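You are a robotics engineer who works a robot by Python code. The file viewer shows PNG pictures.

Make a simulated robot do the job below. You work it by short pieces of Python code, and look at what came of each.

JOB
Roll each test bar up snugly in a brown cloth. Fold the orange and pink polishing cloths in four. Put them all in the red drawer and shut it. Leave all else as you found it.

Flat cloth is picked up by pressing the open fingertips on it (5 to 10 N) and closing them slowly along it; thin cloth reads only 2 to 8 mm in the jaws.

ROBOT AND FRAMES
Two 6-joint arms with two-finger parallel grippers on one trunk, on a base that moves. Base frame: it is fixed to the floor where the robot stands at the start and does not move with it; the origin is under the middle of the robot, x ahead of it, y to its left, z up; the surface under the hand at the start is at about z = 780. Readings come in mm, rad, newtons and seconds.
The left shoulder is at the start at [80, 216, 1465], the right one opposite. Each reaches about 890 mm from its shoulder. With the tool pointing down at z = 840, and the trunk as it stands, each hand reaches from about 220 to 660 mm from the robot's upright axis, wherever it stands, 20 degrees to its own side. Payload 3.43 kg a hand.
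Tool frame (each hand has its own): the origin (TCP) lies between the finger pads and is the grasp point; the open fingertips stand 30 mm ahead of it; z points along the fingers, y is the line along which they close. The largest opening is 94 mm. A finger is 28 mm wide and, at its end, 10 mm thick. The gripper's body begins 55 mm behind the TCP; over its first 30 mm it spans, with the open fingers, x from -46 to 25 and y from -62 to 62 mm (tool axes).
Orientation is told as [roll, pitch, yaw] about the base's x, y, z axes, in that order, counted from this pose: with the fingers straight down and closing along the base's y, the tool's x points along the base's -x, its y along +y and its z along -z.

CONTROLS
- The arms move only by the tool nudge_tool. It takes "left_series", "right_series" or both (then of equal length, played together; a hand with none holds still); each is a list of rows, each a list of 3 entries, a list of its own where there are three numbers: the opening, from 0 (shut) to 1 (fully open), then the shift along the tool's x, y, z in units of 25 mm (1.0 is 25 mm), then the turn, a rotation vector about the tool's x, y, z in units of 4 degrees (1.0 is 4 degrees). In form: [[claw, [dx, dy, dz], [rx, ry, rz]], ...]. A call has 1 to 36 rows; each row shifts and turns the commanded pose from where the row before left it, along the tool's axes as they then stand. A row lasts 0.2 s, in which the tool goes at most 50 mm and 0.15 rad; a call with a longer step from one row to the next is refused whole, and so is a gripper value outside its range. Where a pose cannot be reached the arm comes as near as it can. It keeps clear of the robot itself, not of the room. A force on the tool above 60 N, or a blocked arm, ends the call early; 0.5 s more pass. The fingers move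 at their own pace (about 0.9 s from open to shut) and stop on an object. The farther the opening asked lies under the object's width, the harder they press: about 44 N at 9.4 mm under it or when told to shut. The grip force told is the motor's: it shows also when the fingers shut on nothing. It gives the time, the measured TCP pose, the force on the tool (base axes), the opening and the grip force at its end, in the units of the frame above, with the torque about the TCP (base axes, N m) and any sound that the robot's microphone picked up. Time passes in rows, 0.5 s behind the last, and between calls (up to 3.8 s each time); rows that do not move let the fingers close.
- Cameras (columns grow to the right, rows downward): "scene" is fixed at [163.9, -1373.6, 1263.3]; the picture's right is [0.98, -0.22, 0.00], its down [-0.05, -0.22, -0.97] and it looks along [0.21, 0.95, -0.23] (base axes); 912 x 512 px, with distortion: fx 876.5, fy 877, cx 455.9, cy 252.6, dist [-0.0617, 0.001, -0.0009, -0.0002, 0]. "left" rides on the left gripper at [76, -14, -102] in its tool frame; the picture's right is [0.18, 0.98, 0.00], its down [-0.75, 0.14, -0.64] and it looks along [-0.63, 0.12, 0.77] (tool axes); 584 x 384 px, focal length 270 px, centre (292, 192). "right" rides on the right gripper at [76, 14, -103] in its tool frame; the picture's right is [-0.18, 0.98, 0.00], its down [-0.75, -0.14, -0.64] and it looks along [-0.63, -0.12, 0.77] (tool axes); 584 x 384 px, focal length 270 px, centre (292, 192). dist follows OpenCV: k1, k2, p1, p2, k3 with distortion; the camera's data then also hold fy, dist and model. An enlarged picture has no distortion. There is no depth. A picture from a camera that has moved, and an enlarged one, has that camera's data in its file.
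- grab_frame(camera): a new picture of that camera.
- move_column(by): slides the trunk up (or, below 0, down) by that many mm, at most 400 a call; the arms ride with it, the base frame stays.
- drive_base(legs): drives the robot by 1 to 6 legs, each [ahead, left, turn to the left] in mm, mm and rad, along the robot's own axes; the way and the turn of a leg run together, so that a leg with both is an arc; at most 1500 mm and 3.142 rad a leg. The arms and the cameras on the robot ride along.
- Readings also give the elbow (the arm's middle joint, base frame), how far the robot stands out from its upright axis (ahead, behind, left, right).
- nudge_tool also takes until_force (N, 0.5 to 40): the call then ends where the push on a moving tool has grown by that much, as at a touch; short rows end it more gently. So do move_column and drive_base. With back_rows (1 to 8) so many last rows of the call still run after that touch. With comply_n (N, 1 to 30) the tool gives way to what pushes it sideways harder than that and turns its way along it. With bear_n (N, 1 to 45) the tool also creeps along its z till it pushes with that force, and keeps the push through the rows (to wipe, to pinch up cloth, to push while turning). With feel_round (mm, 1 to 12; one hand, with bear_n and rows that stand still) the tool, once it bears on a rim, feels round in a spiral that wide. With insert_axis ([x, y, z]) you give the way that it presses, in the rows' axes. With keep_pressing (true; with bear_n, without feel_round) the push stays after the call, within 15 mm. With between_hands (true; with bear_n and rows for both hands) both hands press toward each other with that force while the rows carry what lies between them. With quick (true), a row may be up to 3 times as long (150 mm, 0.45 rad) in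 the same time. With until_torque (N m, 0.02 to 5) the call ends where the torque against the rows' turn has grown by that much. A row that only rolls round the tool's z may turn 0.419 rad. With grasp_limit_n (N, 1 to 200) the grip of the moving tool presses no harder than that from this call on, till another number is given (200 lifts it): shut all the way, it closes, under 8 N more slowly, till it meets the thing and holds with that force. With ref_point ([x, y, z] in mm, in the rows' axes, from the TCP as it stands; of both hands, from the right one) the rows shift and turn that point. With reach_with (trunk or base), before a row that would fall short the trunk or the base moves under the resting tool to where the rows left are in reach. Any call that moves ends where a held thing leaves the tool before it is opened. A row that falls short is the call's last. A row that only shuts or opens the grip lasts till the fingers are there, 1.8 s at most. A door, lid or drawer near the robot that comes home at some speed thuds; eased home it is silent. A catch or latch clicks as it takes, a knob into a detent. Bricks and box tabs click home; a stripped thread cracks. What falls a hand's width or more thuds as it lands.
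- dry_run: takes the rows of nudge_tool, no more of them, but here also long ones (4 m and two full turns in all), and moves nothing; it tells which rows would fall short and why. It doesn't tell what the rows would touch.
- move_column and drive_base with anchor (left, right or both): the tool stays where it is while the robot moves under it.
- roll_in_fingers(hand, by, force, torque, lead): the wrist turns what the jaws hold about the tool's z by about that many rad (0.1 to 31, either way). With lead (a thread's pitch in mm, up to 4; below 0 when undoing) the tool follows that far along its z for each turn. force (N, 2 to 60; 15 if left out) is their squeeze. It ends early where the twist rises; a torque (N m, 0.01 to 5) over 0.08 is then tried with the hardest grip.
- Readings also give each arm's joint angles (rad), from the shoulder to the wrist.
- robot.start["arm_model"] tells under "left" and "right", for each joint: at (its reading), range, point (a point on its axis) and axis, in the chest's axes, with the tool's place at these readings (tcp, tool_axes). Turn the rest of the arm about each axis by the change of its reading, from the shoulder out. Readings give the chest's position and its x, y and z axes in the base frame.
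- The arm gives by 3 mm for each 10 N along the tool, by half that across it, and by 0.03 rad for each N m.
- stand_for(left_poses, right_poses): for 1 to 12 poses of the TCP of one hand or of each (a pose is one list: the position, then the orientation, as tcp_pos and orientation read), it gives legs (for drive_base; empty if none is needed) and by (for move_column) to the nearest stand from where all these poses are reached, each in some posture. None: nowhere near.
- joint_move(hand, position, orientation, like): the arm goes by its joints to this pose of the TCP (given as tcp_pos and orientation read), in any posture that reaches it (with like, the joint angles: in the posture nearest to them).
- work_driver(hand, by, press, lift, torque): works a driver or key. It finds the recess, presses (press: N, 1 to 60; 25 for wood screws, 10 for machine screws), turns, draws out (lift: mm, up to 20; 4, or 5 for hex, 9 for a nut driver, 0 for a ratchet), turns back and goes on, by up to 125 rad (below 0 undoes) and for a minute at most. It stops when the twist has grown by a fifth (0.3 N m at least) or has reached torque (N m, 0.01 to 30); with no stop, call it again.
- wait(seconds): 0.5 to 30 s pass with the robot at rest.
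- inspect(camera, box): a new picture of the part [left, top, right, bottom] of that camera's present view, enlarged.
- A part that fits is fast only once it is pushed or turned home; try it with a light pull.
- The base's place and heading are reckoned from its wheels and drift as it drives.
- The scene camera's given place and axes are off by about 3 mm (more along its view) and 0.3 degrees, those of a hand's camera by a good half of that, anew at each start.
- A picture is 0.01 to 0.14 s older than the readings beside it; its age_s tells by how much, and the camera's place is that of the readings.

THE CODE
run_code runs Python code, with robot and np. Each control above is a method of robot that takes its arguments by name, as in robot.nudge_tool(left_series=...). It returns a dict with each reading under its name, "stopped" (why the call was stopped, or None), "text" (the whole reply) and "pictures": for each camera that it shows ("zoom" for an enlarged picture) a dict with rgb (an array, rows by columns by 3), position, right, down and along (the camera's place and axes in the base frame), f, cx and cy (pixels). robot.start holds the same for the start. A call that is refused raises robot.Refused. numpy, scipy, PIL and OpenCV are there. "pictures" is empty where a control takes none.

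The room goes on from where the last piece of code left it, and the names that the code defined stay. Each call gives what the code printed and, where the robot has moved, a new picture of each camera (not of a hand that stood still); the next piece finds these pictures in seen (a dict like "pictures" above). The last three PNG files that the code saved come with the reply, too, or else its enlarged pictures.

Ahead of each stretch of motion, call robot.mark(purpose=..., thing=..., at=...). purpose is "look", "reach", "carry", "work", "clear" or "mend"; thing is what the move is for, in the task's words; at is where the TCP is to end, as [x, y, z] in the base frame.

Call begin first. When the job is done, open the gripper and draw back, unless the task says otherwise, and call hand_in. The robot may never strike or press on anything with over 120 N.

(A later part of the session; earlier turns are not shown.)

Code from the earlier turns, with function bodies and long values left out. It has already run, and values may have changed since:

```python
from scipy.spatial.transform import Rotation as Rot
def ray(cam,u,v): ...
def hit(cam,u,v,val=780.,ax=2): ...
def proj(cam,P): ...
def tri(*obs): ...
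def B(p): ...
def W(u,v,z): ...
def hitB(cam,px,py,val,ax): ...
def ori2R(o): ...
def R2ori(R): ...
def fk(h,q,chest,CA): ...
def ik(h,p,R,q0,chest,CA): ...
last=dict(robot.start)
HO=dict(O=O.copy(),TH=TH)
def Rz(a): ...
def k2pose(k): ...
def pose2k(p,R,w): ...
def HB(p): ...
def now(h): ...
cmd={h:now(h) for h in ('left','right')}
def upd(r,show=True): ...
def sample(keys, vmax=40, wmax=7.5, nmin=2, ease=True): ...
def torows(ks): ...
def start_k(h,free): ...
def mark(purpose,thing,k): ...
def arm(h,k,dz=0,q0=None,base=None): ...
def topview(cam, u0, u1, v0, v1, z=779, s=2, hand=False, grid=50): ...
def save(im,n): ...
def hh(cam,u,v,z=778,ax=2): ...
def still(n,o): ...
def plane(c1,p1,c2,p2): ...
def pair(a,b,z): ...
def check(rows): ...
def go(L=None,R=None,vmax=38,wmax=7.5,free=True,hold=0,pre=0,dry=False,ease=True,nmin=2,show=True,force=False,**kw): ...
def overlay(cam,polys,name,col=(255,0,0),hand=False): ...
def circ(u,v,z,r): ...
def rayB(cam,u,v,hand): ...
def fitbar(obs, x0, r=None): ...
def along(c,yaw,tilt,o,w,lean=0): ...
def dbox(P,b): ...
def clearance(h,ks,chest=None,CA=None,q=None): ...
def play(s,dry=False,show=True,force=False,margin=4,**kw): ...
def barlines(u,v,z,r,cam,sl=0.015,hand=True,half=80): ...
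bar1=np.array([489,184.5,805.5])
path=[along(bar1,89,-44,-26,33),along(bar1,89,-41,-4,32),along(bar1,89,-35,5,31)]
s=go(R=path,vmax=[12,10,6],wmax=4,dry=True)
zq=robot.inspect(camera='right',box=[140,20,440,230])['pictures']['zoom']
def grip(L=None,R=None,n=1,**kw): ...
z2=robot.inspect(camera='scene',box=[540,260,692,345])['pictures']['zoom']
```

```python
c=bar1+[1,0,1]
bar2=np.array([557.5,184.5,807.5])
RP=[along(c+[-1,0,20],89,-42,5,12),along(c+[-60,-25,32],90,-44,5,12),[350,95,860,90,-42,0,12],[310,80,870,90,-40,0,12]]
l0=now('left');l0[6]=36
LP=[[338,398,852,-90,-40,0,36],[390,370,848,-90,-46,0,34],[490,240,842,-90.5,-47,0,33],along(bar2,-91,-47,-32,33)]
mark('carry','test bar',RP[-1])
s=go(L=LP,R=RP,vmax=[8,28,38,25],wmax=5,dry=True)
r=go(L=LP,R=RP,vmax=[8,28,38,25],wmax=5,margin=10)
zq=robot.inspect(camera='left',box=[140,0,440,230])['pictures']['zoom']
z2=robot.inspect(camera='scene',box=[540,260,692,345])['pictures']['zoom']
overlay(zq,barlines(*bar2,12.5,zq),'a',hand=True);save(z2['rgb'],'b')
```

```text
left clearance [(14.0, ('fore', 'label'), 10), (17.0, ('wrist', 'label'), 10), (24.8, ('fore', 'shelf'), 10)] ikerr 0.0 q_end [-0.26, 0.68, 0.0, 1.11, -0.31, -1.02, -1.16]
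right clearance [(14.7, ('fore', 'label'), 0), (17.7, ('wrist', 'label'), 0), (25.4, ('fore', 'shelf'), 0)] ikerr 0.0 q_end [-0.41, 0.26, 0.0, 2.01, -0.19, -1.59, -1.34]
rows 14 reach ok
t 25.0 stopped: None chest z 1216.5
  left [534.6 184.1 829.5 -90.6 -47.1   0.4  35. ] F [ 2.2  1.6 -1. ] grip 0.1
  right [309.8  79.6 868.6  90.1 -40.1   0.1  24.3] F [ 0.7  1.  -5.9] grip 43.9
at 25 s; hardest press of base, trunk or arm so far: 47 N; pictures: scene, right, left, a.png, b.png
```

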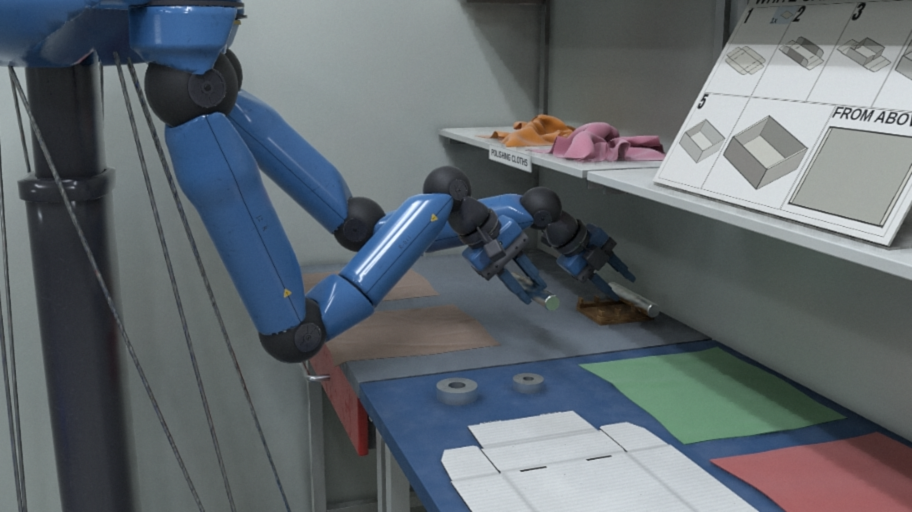

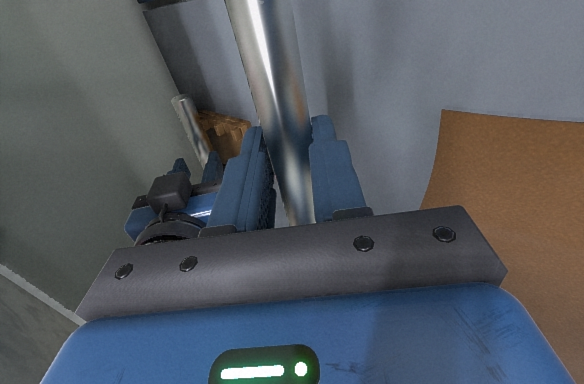

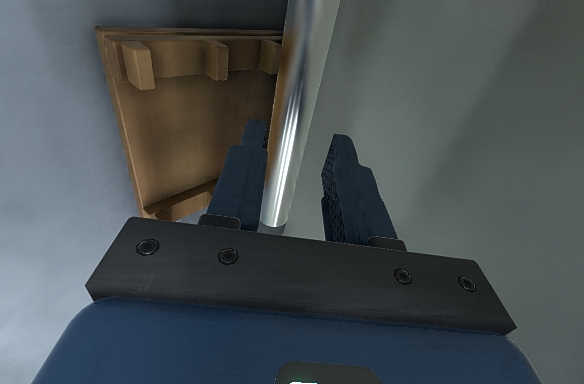

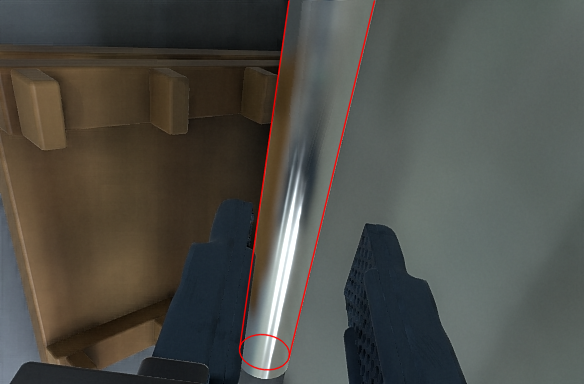

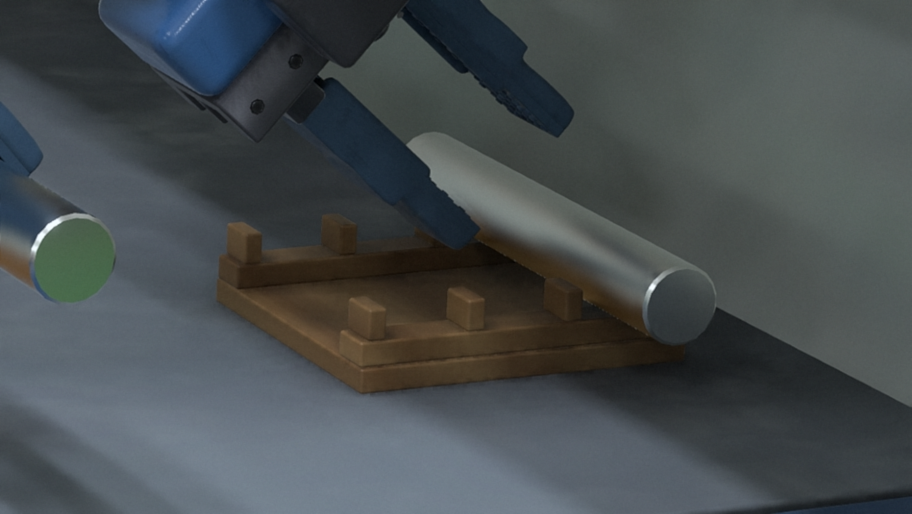

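```python
bar2=np.array([557,183,807.3])
path=[along(bar2,-91,-43,-6,32),along(bar2,-91,-35,4.5,31)]
mark('reach','test bar',path[-1])
r=go(L=path,vmax=[11,6],wmax=4,until_force=8)
z2=robot.inspect(camera='scene',box=[540,260,692,345])['pictures']['zoom']
r=grip(L=12)
z2=robot.inspect(camera='scene',box=[540,260,692,345])['pictures']['zoom']
```

```text
t 27.0 stopped: None chest z 1216.5
  left [559.3 183.  803.7 -91.1 -35.   -0.3  32. ] F [ 2.5  0.2 -1.2] grip 0.1
  right [309.7  79.5 868.6  90.1 -40.1   0.1  24.3] F [ 0.5  1.1 -6. ] grip 43.3
t 28.3 stopped: None chest z 1216.4
  left [560.5 182.9 802.5 -91.  -34.7  -0.2  24.3] F [ 1.8  0.2 -1. ] grip 43.7
  right [310.5  79.5 868.1  90.1 -40.1   0.1  24.3] F [ 0.5  1.1 -6. ] grip 43.5
  > left_mean force: [1.72, 0.21, -0.97]
  > right_mean force: [0.46, 1.13, -6.03]
at 28 s; hardest press of base, trunk or arm so far: 47 N; pictures: scene, left, 065_zoom.png, 067_zoom.png
```

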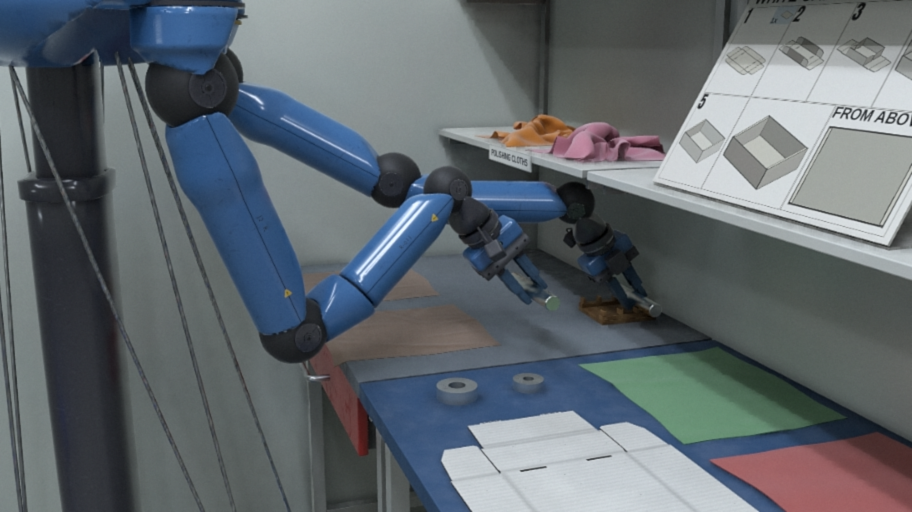

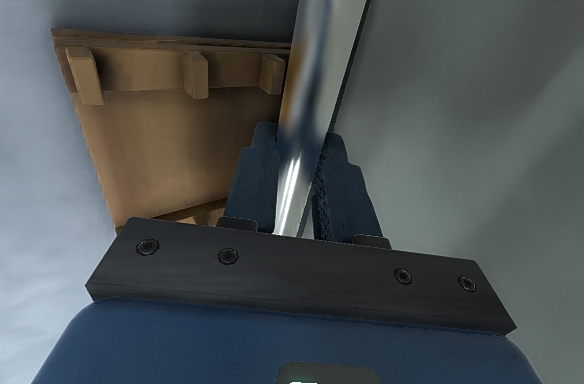

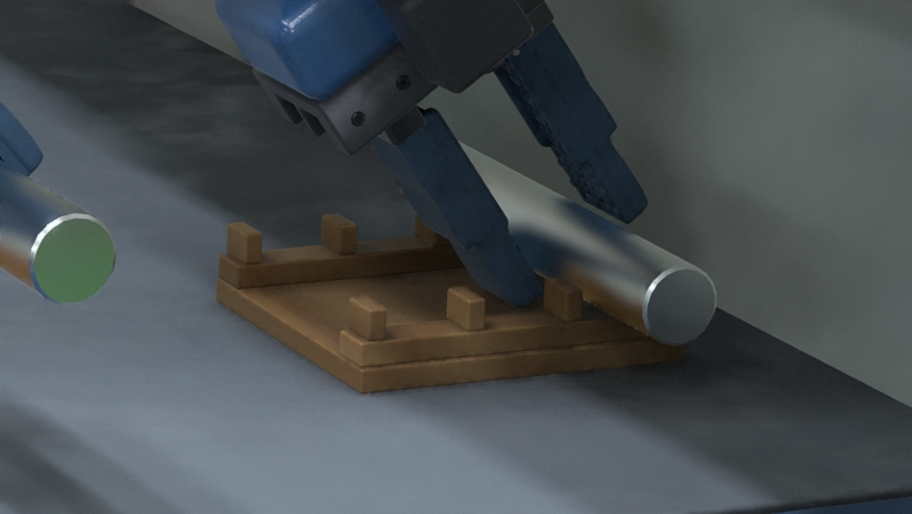

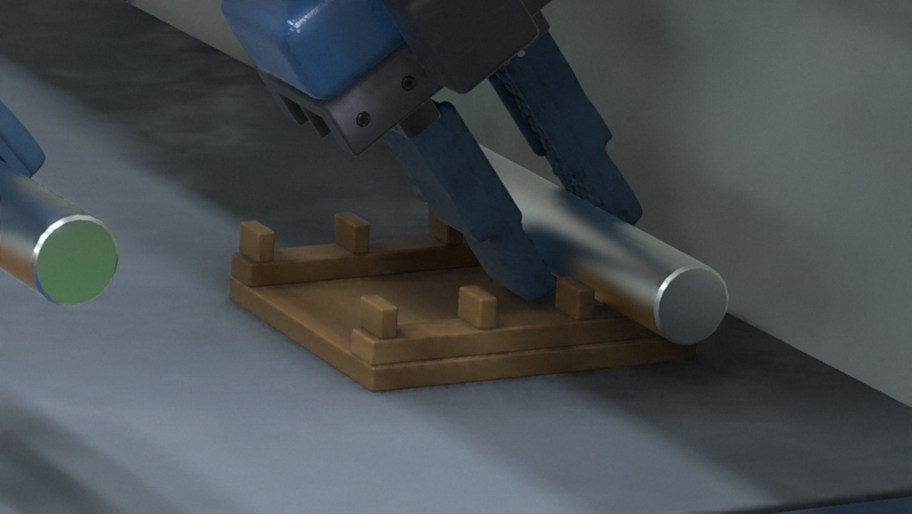

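```python
c=bar2+[1,0,0]
LP=[along(c+[-1,0,20],-91,-43,4.5,12),along(c+[-70,30,32],-90,-47,4.5,12),[380,320,845,-90,-46,0,12],[310,400,870,-90,-40,0,12]]
mark('carry','test bar',LP[-1])
r=go(L=LP,vmax=[8,28,38,32],wmax=5,margin=8)
def P6(k): p,R=k2pose(k); return [float(x) for x in np.r_[p,R2ori(R)]]
def poses(vc,s):
    return [[-25,vc+s*57,760,-s*90,-55,0,0],[60,vc+s*57,790,-s*90,40,0,0],[270,vc+s*57,790,-s*90,20,0,0]]
for vcs in ([217],[538],[217,538]):
    r=robot.stand_for(left_poses=[P6(k) for vc in vcs for k in poses(vc,1)],right_poses=[P6(k) for vc in vcs for k in poses(vc,-1)])
    print(vcs,r['text'])
for base in ([-400,378,1400],[-400,378,1350],[-440,378,1350]):
    print(base)
    for vc in (217,538):
        for h,s in (('left',1),('right',-1)):
            for k in poses(vc,s):
                a=arm(h,k,base=base); print(' ',h,k[:2],a['err'],a['q'],'elbow rel',np.round(a['elbow']-[base[0],base[1],0]))
```

```text
left clearance [(7.4, ('fore', 'label'), 0), (17.9, ('wrist', 'label'), 4), (18.4, ('fore', 'shelf'), 0)] ikerr 0.0 q_end [0.13, 0.1, 0.0, 2.22, 0.02, -1.63, -1.59]
Traceback (most recent call last):
  File "code25", line 5, in <module>
    r=go(L=LP,vmax=[8,28,38,32],wmax=5,margin=8)
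  File "code14", line 13, in go
    return play(s,dry,show,force,**kw)
  File "code19", line 29, in play
    if not good and not force: raise RuntimeError('too close to the room')
                               ^^^^^^^^^^^^^^^^^^^^^^^^^^^^^^^^^^^^^^^^^^^
RuntimeError: too close to the room
at 28 s; hardest press of base, trunk or arm so far: 47 N; pictures: none, as the robot has not moved
```

```python
r=go(L=LP,vmax=[8,28,38,32],wmax=5,margin=6)
def P6(k): p,R=k2pose(k); return [float(x) for x in np.r_[p,R2ori(R)]]
def poses(vc,s):
    return [[-25,vc+s*57,760,-s*90,-55,0,0],[60,vc+s*57,790,-s*90,40,0,0],[270,vc+s*57,790,-s*90,20,0,0]]
for vcs in ([217],[538],[217,538]):
    r=robot.stand_for(left_poses=[P6(k) for vc in vcs for k in poses(vc,1)],right_poses=[P6(k) for vc in vcs for k in poses(vc,-1)])
    print(vcs,r['text'])
for base in ([-400,378,1400],[-440,378,1330]):
    print(base)
    for vc in (217,538):
        for h,s in (('left',1),('right',-1)):
            for k in poses(vc,s):
                a=arm(h,k,base=base); print(' ',h,k[:2],a['err'],a['q'],'elbow rel',np.round(a['elbow']-[base[0],base[1],0]))
```

```text
t 31.9 stopped: None chest z 1216.4
  left [310.2 400.2 871.2 -90.4 -40.3  -0.3  24.3] F [ 2.2 -0.5 -7.2] grip 43.5
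  right [310.   80.3 868.4  90.1 -40.1   0.1  24.3] F [ 0.6  0.8 -6. ] grip 44.2
[217] legs: None
by: None
[538] legs: None
by: None
[217, 538] legs: None
by: None
[-400, 378, 1400]
  left [-25, 274] 0.0 [-1.26, 0.04, 0.0, 1.18, -1.05, -1.12, 0.13] elbow rel [  95.  167. 1039.]
  left [60, 274] 49.4 [-0.54, 0.86, 0.0, 0.22, 0.33, -1.52, -1.09] elbow rel [ 335.   61. 1192.]
  left [270, 274] 112.1 [-0.45, 0.95, 0.0, 0.22, 0.14, -1.12, -1.15] elbow rel [ 365.   78. 1221.]
  right [-25, 160] 0.0 [0.02, -0.56, 0.0, 1.65, 0.14, -0.13, -1.72] elbow rel [ -82. -212. 1074.]
  right [60, 160] 0.0 [0.0, 0.76, 0.0, 0.29, -0.0, -1.74, -1.57] elbow rel [ 356. -217. 1162.]
  right [270, 160] 65.4 [0.0, 0.92, 0.0, 0.22, -0.0, -1.27, -1.57] elbow rel [ 392. -217. 1212.]
  left [-25, 595] 0.0 [0.01, -0.56, 0.0, 1.65, 0.08, -0.13, -1.66] elbow rel [ -82.  213. 1074.]
  left [60, 595] 0.0 [0.0, 0.75, 0.0, 0.29, -0.0, -1.74, -1.57] elbow rel [ 355.  216. 1161.]
  left [270, 595] 65.3 [0.0, 0.93, 0.0, 0.22, -0.0, -1.27, -1.57] elbow rel [ 392.  216. 1212.]
  right [-25, 481] 0.0 [-1.26, 0.03, 0.0, 1.18, -1.05, -1.12, 0.13] elbow rel [  95. -168. 1039.]
  right [60, 481] 49.2 [-0.54, 0.86, 0.0, 0.22, 0.33, -1.52, -1.1] elbow rel [ 336.  -62. 1191.]
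  right [270, 481] 111.9 [-0.45, 0.95, 0.0, 0.22, 0.14, -1.12, -1.16] elbow rel [ 365.  -78. 1221.]
[-440, 378, 1330]
  left [-25, 274] 0.0 [-1.15, 0.0, 0.0, 1.45, -0.95, -1.16, -0.15] elbow rel [ 96. 180. 968.]
  left [60, 274] 44.1 [-0.51, 0.97, 0.0, 0.22, 0.32, -1.65, -1.09] elbow rel [ 359.   60. 1155.]
  left [270, 274] 112.8 [-0.43, 1.05, 0.0, 0.22, 0.14, -1.21, -1.16] elbow rel [ 383.   78. 1184.]
  right [-25, 160] 0.0 [0.02, -0.55, 0.0, 1.9, 0.04, -0.38, -1.61] elbow rel [ -79. -213. 1002.]
  right [60, 160] 0.0 [0.0, 0.76, 0.0, 0.54, -0.0, -1.99, -1.58] elbow rel [ 356. -217. 1092.]
  right [270, 160] 67.1 [0.0, 1.03, 0.0, 0.22, -0.0, -1.37, -1.57] elbow rel [ 410. -217. 1177.]
  left [-25, 595] 0.0 [0.01, -0.55, 0.0, 1.9, 0.02, -0.38, -1.6] elbow rel [ -79.  214. 1002.]
  left [60, 595] 0.0 [0.0, 0.76, 0.0, 0.54, -0.0, -1.99, -1.57] elbow rel [ 356.  216. 1092.]
  left [270, 595] 67.1 [0.0, 1.03, 0.0, 0.22, -0.0, -1.37, -1.57] elbow rel [ 410.  216. 1177.]
  right [-25, 481] 0.0 [-1.15, 0.0, 0.0, 1.45, -0.95, -1.16, -0.15] elbow rel [  95. -181.  968.]
  right [60, 481] 43.9 [-0.51, 0.97, 0.0, 0.22, 0.32, -1.65, -1.09] elbow rel [ 359.  -60. 1155.]
  right [270, 481] 112.6 [-0.43, 1.05, 0.0, 0.22, 0.14, -1.21, -1.16] elbow rel [ 384.  -78. 1183.]
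at 32 s; hardest press of base, trunk or arm so far: 47 N; pictures: scene, left
```

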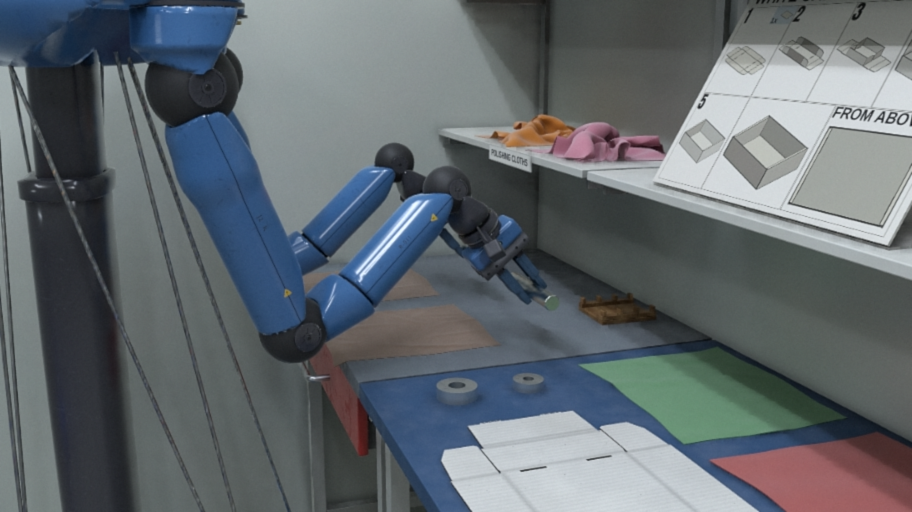

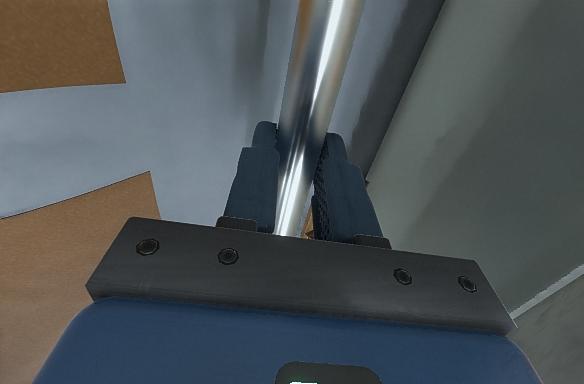

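```python
mark('carry','test bars',now('right'))
r=upd(robot.move_column(by=184,anchor='both'))
import re
def base_now():
    x,y,a=last['robot x, y, heading']; c=HB(last['chest position']); CA=np.array(last['chest axes'])
    return np.array([c[0],c[1],c[2],np.degrees(np.arctan2(CA[0,1],CA[0,0])-HO['TH'])])
def virt(base,keys,verbose=False):
    # dry run of key poses as if the robot stood at base=(u,v,z,heading deg)
    b0=base_now(); Rb=Rz(HO['TH']); c0=HO['O']+Rb@b0[:3]; c1=HO['O']+Rb@np.array(base[:3],float); dR=Rz(np.radians(b0[3]-base[3]))
    rows={}
    for h,ks in keys.items():
        P=[k2pose(now(h))]+[(c0+dR@(k2pose(k)[0]-c1),dR@k2pose(k)[1]) for k in ks]
        rows[h+'_series']=[[float(np.clip(k[6]/94,0,1)),[float(x) for x in a[1].T@(b[0]-a[0])/25],[float(x) for x in np.degrees(Rot.from_matrix(a[1].T@b[1]).as_rotvec())/4]] for a,b,k in zip(P[:-1],P[1:],ks)]
    t=robot.dry_run(**rows)['text']
    return t if verbose else [ln.split('; no clear')[0][:150] for ln in t.split('\n') if 'short' in ln or 'reach' in ln]
def seq(vc,s,d=57):
    return [[80,vc+s*d,850,-s*90,-20,0,0],[-30,vc+s*d,800,-s*90,-45,0,0],[-30,vc+s*d,760,-s*90,-45,0,0],[55,vc+s*d,790,-s*90,0,0,26],[62,vc+s*d,792,-s*90,35,0,26],[200,vc+s*d,800,-s*90,0,0,26]]
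print(base_now())
for base,vc in (([-360,217,1400,0],217),([-340,217,1400,0],217),([-380,217,1400,0],217),([-350,300,1400,0],217),([-340,378,1400,0],217),([-340,420,1400,0],538),([-340,400,1400,12],538),([-320,400,1400,20],538)):
    print(base,vc,virt(base,{'left':seq(vc,1),'right':seq(vc,-1)}))
```

```text
t 35.1 stopped: None chest z 1398.6
  left [311.1 400.8 870.6 -90.5 -40.1  -0.3  24.3] F [-0.1  0.  -7.9] grip 43.7
  right [310.1  80.7 867.6  90.2 -40.    0.1  24.3] F [ 1.6 -2.3 -5.3] grip 43.4
[-273.6  184.5 1398.6   -5.9]
[-360, 217, 1400, 0] 217 ['every row is in reach']
[-340, 217, 1400, 0] 217 ["left hand would fall short: row 2, 3 (row 2: the arm would meet the robot's body; short by 14.0 mm and 0.052 rad; another posture of the arm reaches t", "right hand would fall short: row 2, 3 (row 2: the arm would meet the robot's body; short by 14.0 mm and 0.052 rad; another posture of the arm reaches "]
[-380, 217, 1400, 0] 217 ['every row is in reach']
[-350, 300, 1400, 0] 217 ["left hand would fall short: row 2, 3, 4 (row 2: the arm would meet the robot's body; short by 38.0 mm and 0.122 rad"]
[-340, 378, 1400, 0] 217 ["left hand would fall short: row 2, 3, 4, 5, 6 (row 2: the arm would meet the robot's body; short by 99.0 mm and 0.332 rad; the last pose is in reach w", 'right hand would fall short: row 5 (row 5: joint 5 at its end (1 is at the shoulder); short by 2.0 mm and 0.07 rad; another posture of the arm reaches']
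[-340, 420, 1400, 0] 538 ["right hand would fall short: row 2, 3, 4 (row 2: the arm would meet the robot's body; short by 67.0 mm and 0.209 rad; another posture of the arm reach"]
[-340, 400, 1400, 12] 538 ["right hand would fall short: row 2, 3, 4 (row 2: the arm would meet the robot's body; short by 40.0 mm and 0.14 rad; another posture of the arm reache"]
[-320, 400, 1400, 20] 538 ["right hand would fall short: row 2, 3, 4 (row 2: the arm would meet the robot's body; short by 42.0 mm and 0.14 rad; another posture of the arm reache"]
at 35 s; hardest press of base, trunk or arm so far: 47 N; pictures: scene
```

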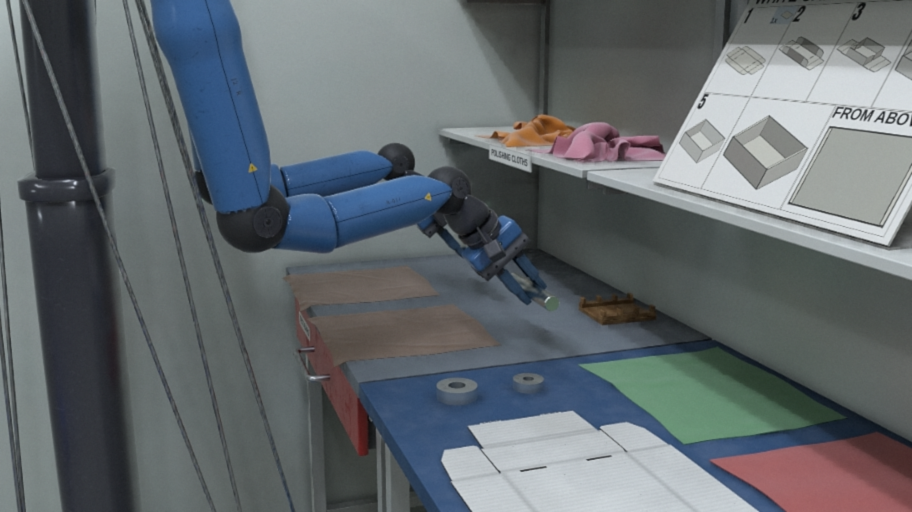

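```python
def seq2(vc,s,t0=-42,t1=32,d=57):
    return [[80,vc+s*d,850,-s*90,-20,0,0],[-30,vc+s*d,800,-s*90,t0,0,0],[-30,vc+s*d,762,-s*90,t0,0,0],[55,vc+s*d,790,-s*90,0,0,26],[62,vc+s*d,792,-s*90,t1,0,26],[200,vc+s*d,800,-s*90,-5,0,26]]
for base in ([-360,400,1400,22],[-380,400,1400,18],[-380,400,1400,25],[-360,400,1400,30],[-400,400,1400,15],[-340,400,1400,35]):
    print(base,virt(base,{'left':seq2(538,1),'right':seq2(538,-1)}))
```

```text
[-360, 400, 1400, 22] ["right hand would fall short: row 2, 3 (row 2: the arm would meet the robot's body; short by 6.0 mm and 0.017 rad; another posture of the arm reaches t"]
[-380, 400, 1400, 18] ['every row is in reach']
[-380, 400, 1400, 25] ['left hand would fall short: row 5, 6 (row 5: the arm is stretched; short by 6.0 mm and 0.14 rad; the last pose is in reach with the trunk moved by -15']
[-360, 400, 1400, 30] ['left hand would fall short: row 5, 6 (row 5: the arm is stretched; short by 6.0 mm and 0.14 rad; the last pose is in reach with the trunk moved by -15']
[-400, 400, 1400, 15] ['left hand would fall short: row 5, 6 (row 5: the arm is stretched; short by 3.0 mm and 0.07 rad; another posture of the arm reaches the last pose; wit']
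[-340, 400, 1400, 35] ['left hand would fall short: row 5, 6 (row 5: the arm is stretched; short by 6.0 mm and 0.14 rad; the last pose is in reach with the trunk moved by -15', "right hand would fall short: row 2, 3 (row 2: the arm would meet the robot's body; short by 7.0 mm and 0.017 rad; another posture of the arm reaches t"]
at 35 s; hardest press of base, trunk or arm so far: 47 N; pictures: scene
```

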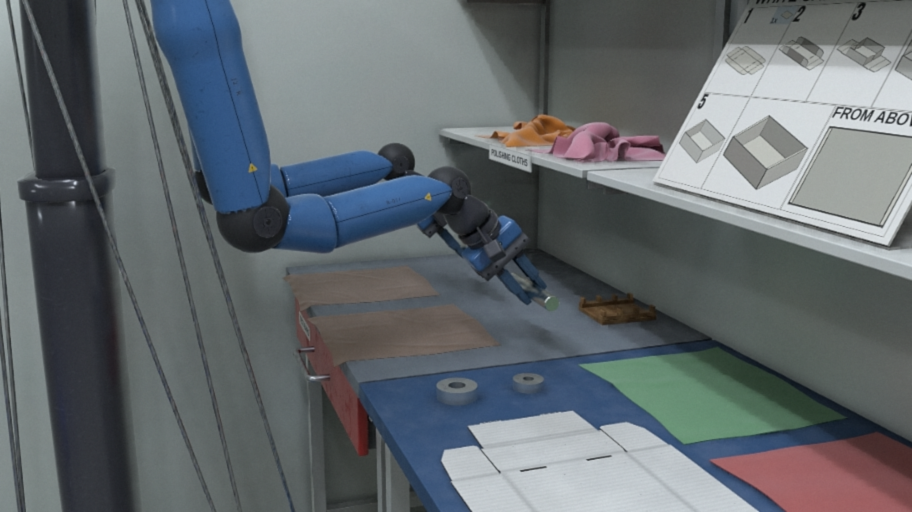

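```python
def drive_to(u,v,hd,**kw):
    b=base_now(); d=np.array([u-b[0],v-b[1],0])@Rz(np.radians(b[3])); da=np.radians(hd-b[3])
    # a leg with way and turn is an arc: undo its bend
    if abs(da)>1e-4:
        M=np.array([[np.sin(da),-(1-np.cos(da))],[1-np.cos(da),np.sin(da)]])/da; d2=np.linalg.solve(M,d[:2])
    else: d2=d[:2]
    print('leg',d2,da); r=upd(robot.drive_base(legs=[[float(d2[0]),float(d2[1]),float(da)]],**kw)); print('base',base_now())
    for h in cmd: cmd[h][:6]=now(h)[:6]
    return r
mark('carry','test bars',[160,190,868,96,-40,0,12])
r=drive_to(-375,217,0)
L=robot.grab_frame(camera='left')['pictures']['left'];Rr=robot.grab_frame(camera='right')['pictures']['right']
save(np.hstack([topview(L,-60,400,250,760,s=1.4,z=780.5,hand=True),topview(Rr,-60,400,-20,450,s=1.4,z=780.5,hand=True)]),'t2')
```

```text
leg [-103.    27.2] 0.10297442586766545
t 36.9 stopped: None chest z 1398.7
  left [181.2 491.9 872.  -82.8 -40.    4.6  24.3] F [ 0.5 -0.6 -6.3] grip 44.1
  right [212.9 173.3 869.2  97.7 -40.    4.9  24.3] F [-1.2  0.7 -3.8] grip 44.0
base [-379.2  217.2 1398.7   -0.1]
at 37 s; hardest press of base, trunk or arm so far: 47 N; pictures: scene, right, left, t2.png
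```

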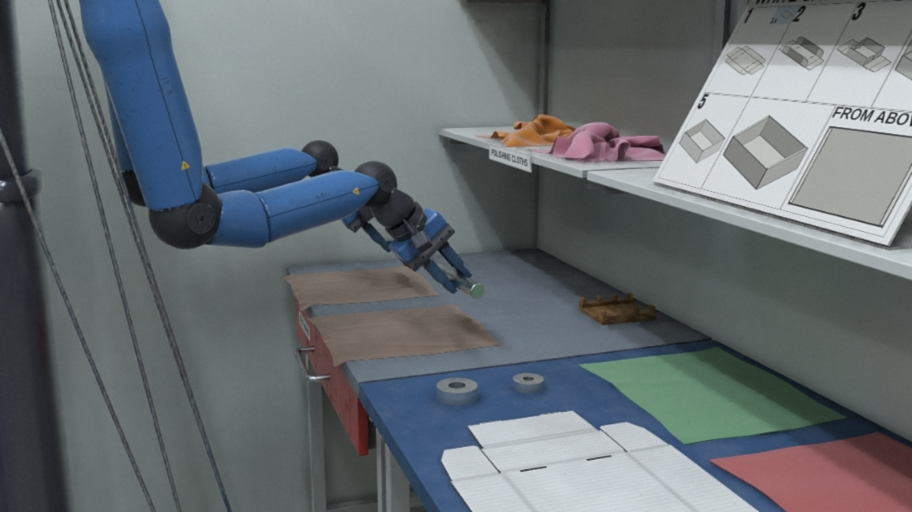

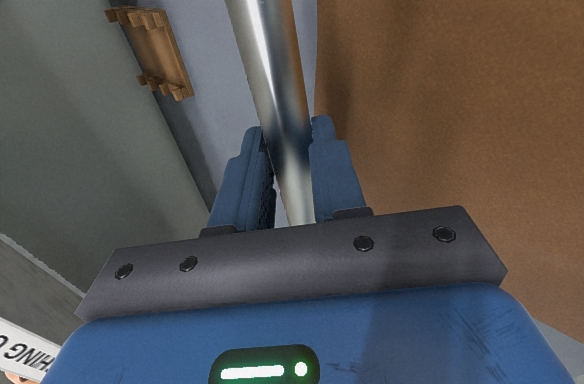

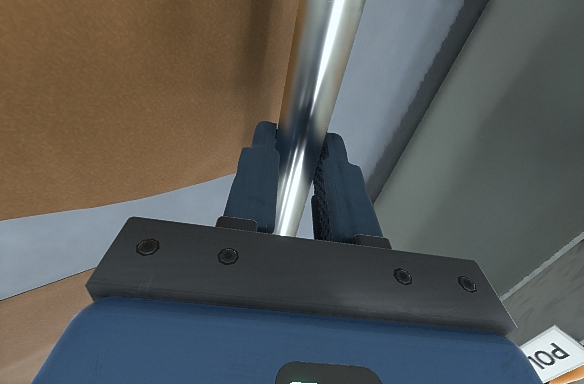

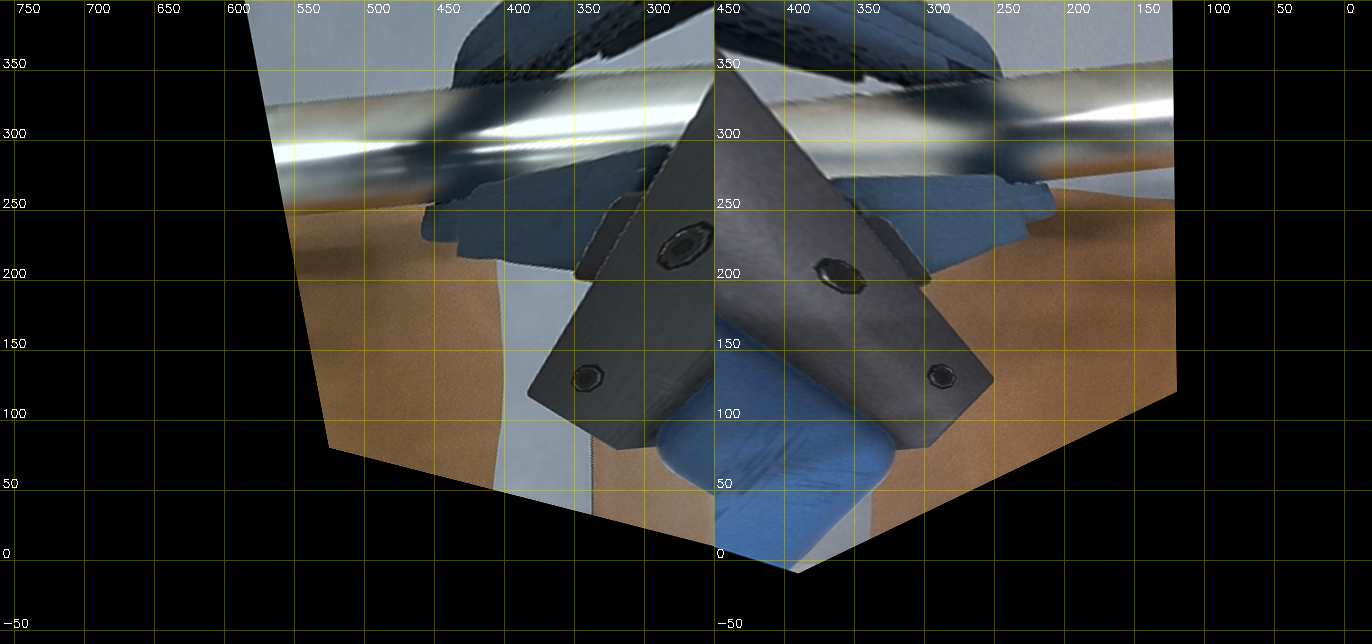

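```python
kl=[49,535,800,-90.8,0,0,12];kr=[49,214,800,89.2,0,0,12]
mark('carry','test bars',kr)
r=go(L=[[80,528,835,-90,-12,0,12],kl],R=[[85,208,835,90,-12,0,12],kr],vmax=[32,20],wmax=6)
L=robot.grab_frame(camera='left')['pictures']['left'];Rr=robot.grab_frame(camera='right')['pictures']['right']
save(np.hstack([topview(L,-60,200,380,700,s=2,z=780.5,hand=True,grid=25),topview(Rr,-60,200,50,370,s=2,z=780.5,hand=True,grid=25)]),'t2')
z4=robot.inspect(camera='scene',box=[280,270,430,385])['pictures']['zoom'];save(z4['rgb'],'b')
```

```text
t 39.7 stopped: None chest z 1398.6
  left [ 49.2 535.4 797.9 -90.6  -0.1  -0.2  24.3] F [ 1.6 -0.7 -6. ] grip 44.0
  right [ 50.5 213.5 799.6  89.3  -0.    0.2  24.3] F [-0.1 -0.9 -5.3] grip 44.2
at 40 s; hardest press of base, trunk or arm so far: 47 N; pictures: scene, right, left, t2.png, b.png
```

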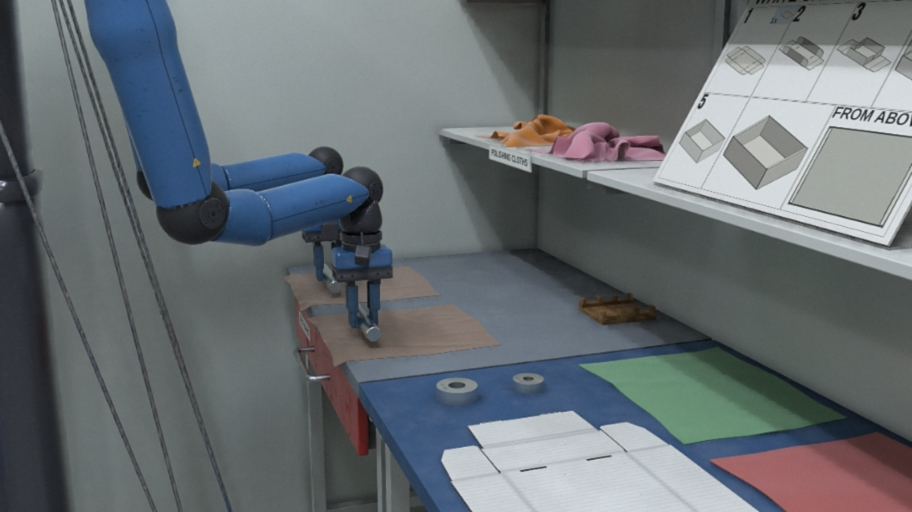

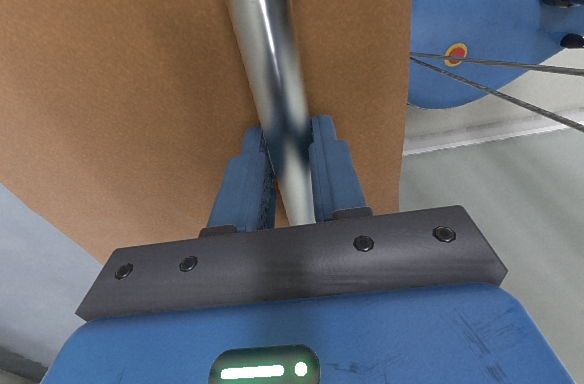

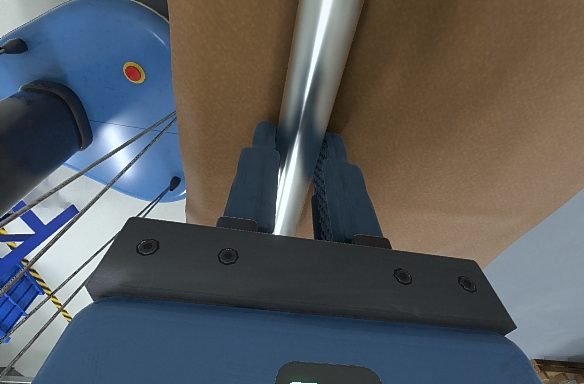

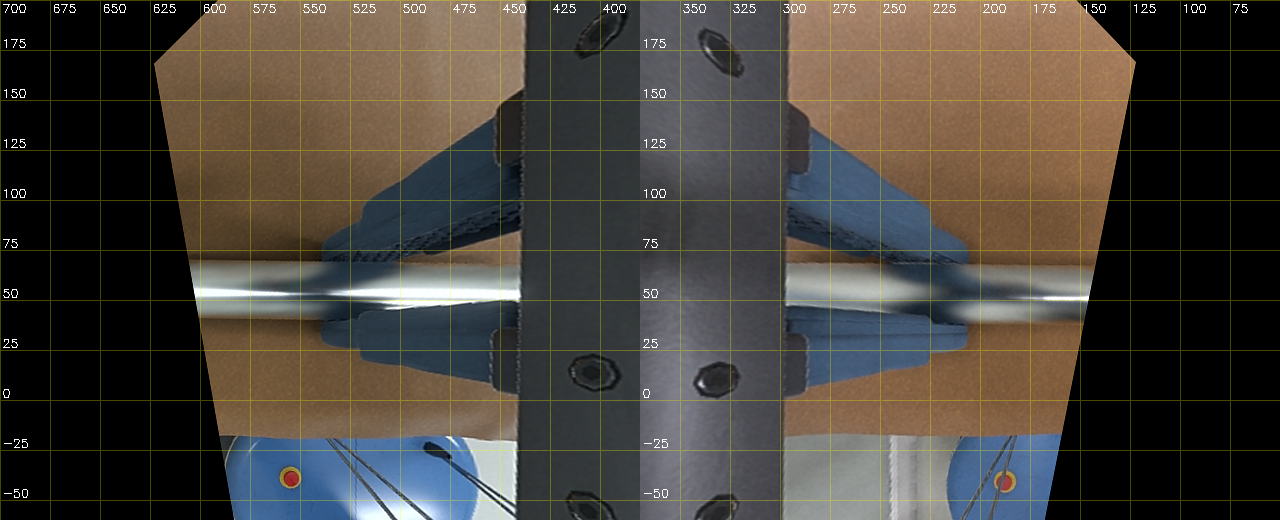

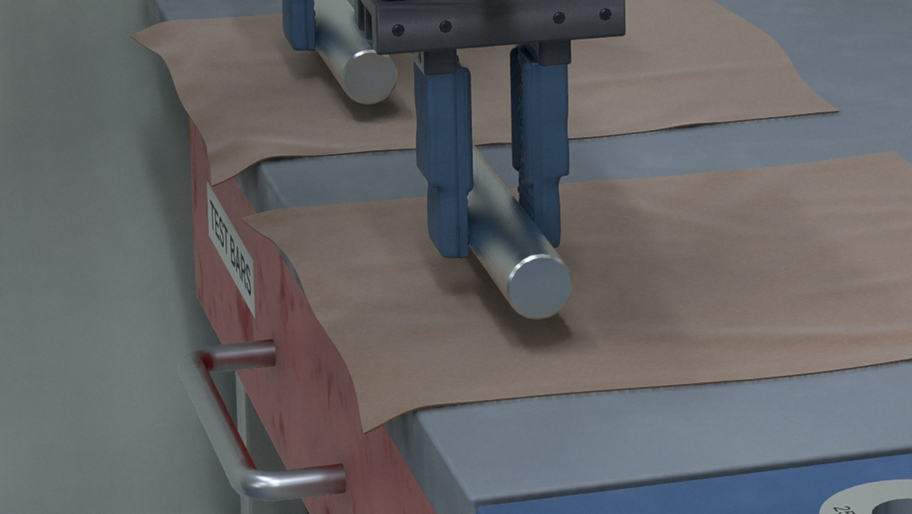

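```python
kl=[48,535,789.8,-90.8,0,0,12];kr=[50,214,789.8,89.2,0,0,12]
mark('carry','test bars',kr)
r=go(L=[kl],R=[kr],vmax=4,hold=2)
z4=robot.inspect(camera='scene',box=[280,270,430,385])['pictures']['zoom']
```

```text
t 41.4 stopped: None chest z 1398.6
  left [ 47.6 534.8 789.9 -91.1   0.5   0.   24.3] F [-1.4  0.8 -4.7] grip 44.0
  right [ 49.5 214.5 790.   88.9   0.3  -0.2  24.3] F [ 0.2 -0.5 -3.9] grip 44.2
  > left_mean force: [-1.42, 0.51, -4.84]
  > right_mean force: [0.23, -0.55, -3.97]
at 41 s; hardest press of base, trunk or arm so far: 47 N; pictures: scene, right, left, 104_zoom.png
```

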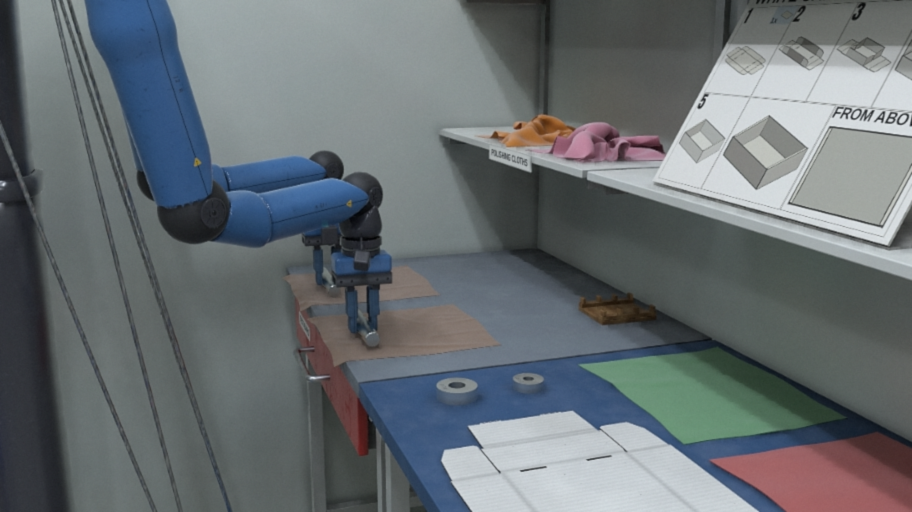

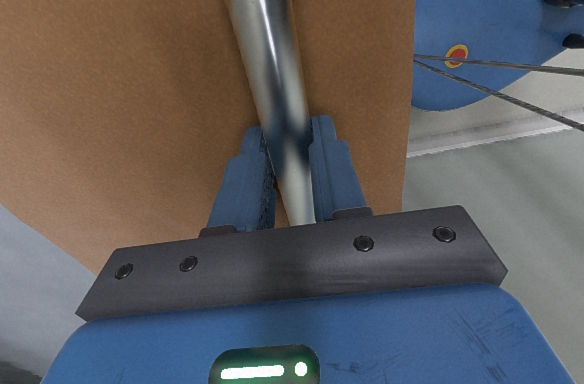

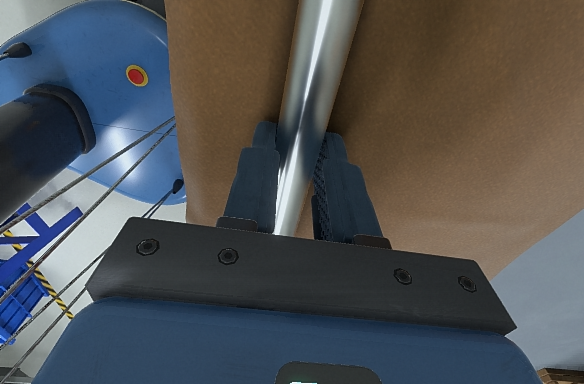

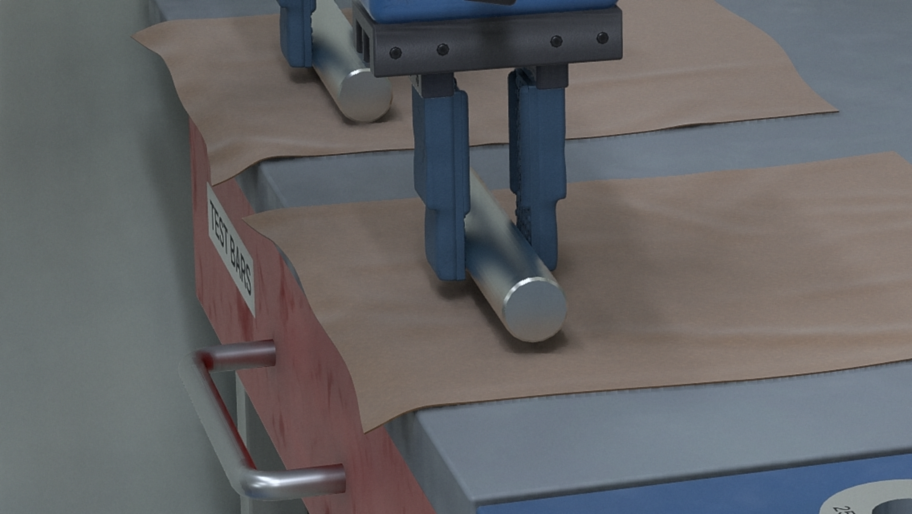

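```python
kl[2]=786.8;kr[2]=786.8
r=go(L=[kl],R=[kr],vmax=4,hold=2)
```

```text
t 42.5 stopped: None chest z 1398.7
  left [ 48.7 535.1 789.2 -90.7  -0.2   0.2  24.4] F [-1.4  1.2  1.5] grip 44.3
  right [ 49.1 213.9 786.3  89.4  -0.3   0.1  24.3] F [ 1.   0.3 -4.9] grip 44.2
  > left_mean force: [-1.84, 0.98, 0.85]
  > right_mean force: [0.68, 0.18, -4.72]
at 43 s; hardest press of base, trunk or arm so far: 47 N; pictures: scene, right
```

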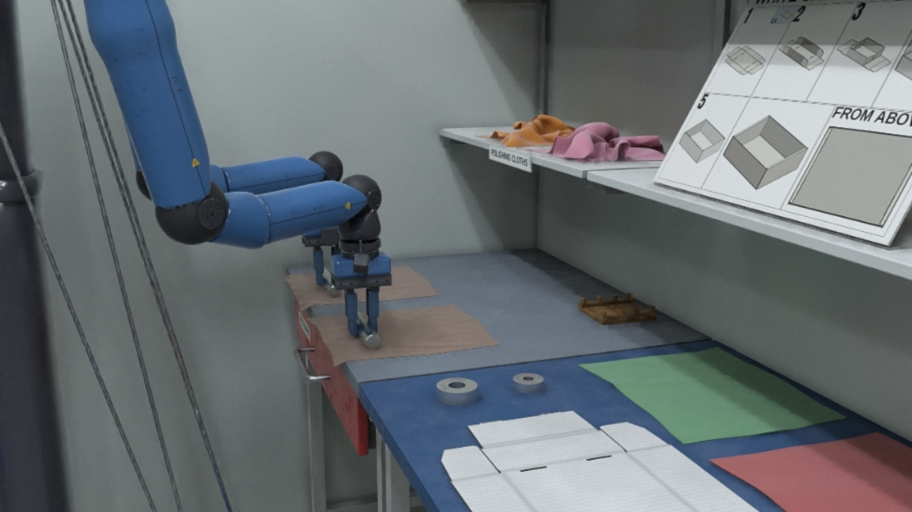

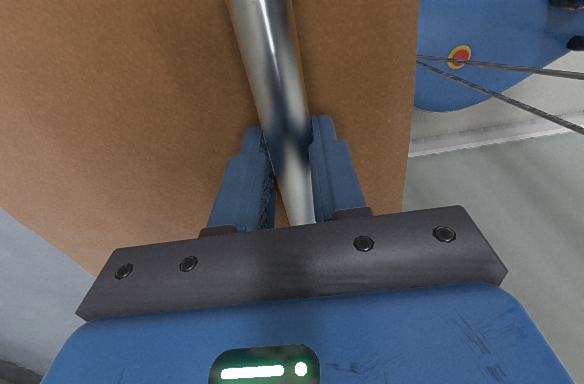

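```python
kr[2]=783.8
r=go(R=[kr],vmax=4,hold=2)
z4=robot.inspect(camera='scene',box=[330,300,420,365])['pictures']['zoom']
```

```text
t 43.6 stopped: None chest z 1398.7
  left [ 48.5 534.9 789.2 -90.7  -0.2   0.2  24.3] F [-0.1  2.   2.1] grip 44.1
  right [ 50.3 214.4 785.1  89.1   0.2   0.2  24.3] F [-0.4 -0.8 -1.2] grip 44.4
  > left_mean force: [-0.35, 1.95, 1.82]
  > right_mean force: [-0.31, -0.65, -1.62]
at 44 s; hardest press of base, trunk or arm so far: 47 N; pictures: scene, 111_zoom.png
```

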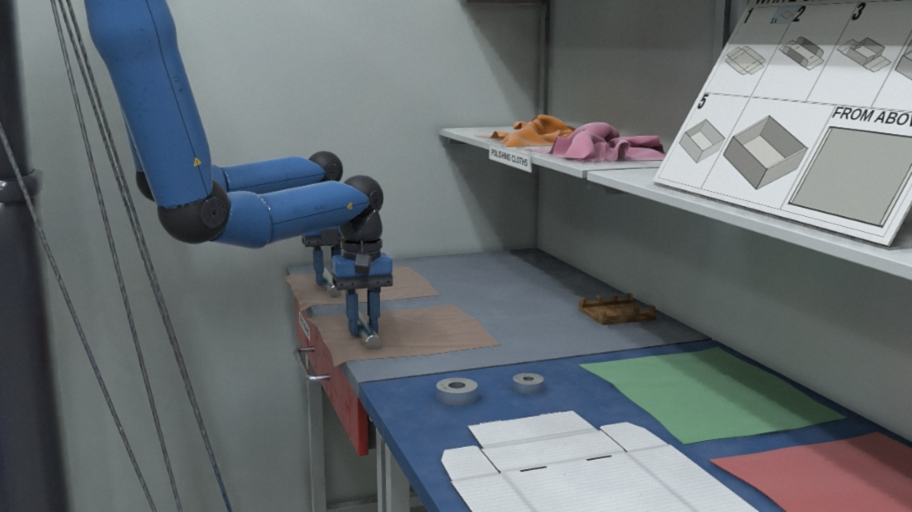

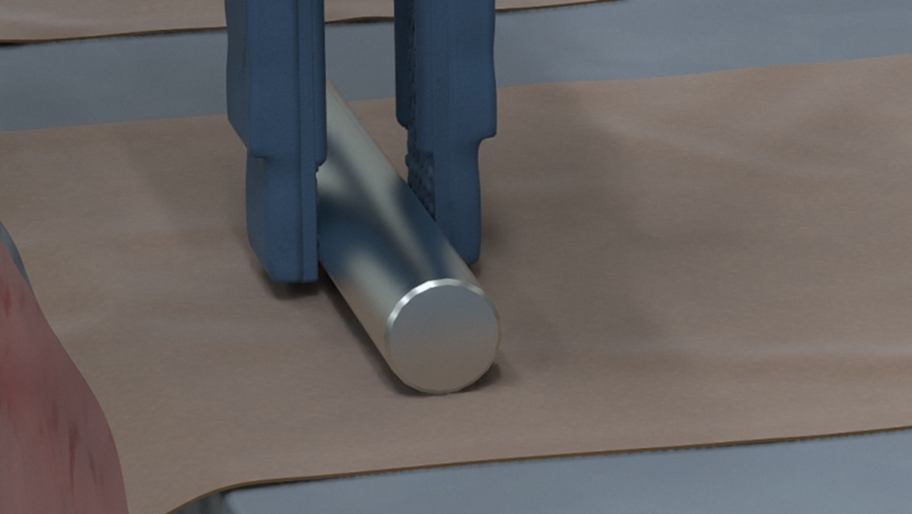

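```python
def kc(cu,cz,v,yaw,tilt,w):
    t=np.radians(-tilt); d=w/2+9
    return [cu-d*np.cos(t),v,cz-d*np.sin(t),yaw,tilt,0,w]
mark('clear','test bars',[50,214,830,89,0,0,38])
r=grip(L=36,R=36)
VC=214;DV=57;YL=-90.8;YR=89.2
LP=[[48,535,835,YL,0,0,36],[10,400,850,YL,-15,0,15],[-45,VC+DV+8,810,YL,-34,0,0],kc(-33,768,VC+DV,YL,-44,0)]
RP=[[50,214,835,YR,0,0,36],[10,175,845,YR,-15,0,15],[-45,VC-DV,810,YR,-34,0,0],kc(-33,768,VC-DV,YR,-44,0)]
s=go(L=LP,R=RP,vmax=[20,38,38,20],dry=True)
```

```text
t 46.4 stopped: None chest z 1398.6
  left [ 48.3 534.4 788.7 -90.6  -0.4   0.1  36.3] F [-1.4  1.8 -1. ] grip 0.1
  right [ 50.3 213.6 784.2  89.1   0.2   0.2  36.3] F [1.2 0.8 1.1] grip 0.2
  > left_mean force: [-1.92, 0.92, -1.26]
  > right_mean force: [0.34, 0.46, 1.15]
left clearance [(98.3, ('body', 'bench'), 14), (101.8, ('cam', 'wallL'), 2), (112.6, ('wrist', 'bench'), 14)] ikerr 0.0 q_end [-1.04, -0.41, 0.0, 1.71, -0.78, -1.01, -0.21]
right clearance [(98.3, ('body', 'bench'), 14), (112.3, ('wrist', 'bench'), 0), (130.2, ('cam', 'bench'), 0)] ikerr 0.0 q_end [-1.02, -0.42, 0.0, 1.71, -0.78, -1.0, -0.19]
rows 15 reach ok
at 46 s; hardest press of base, trunk or arm so far: 47 N; pictures: scene, right, left
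```

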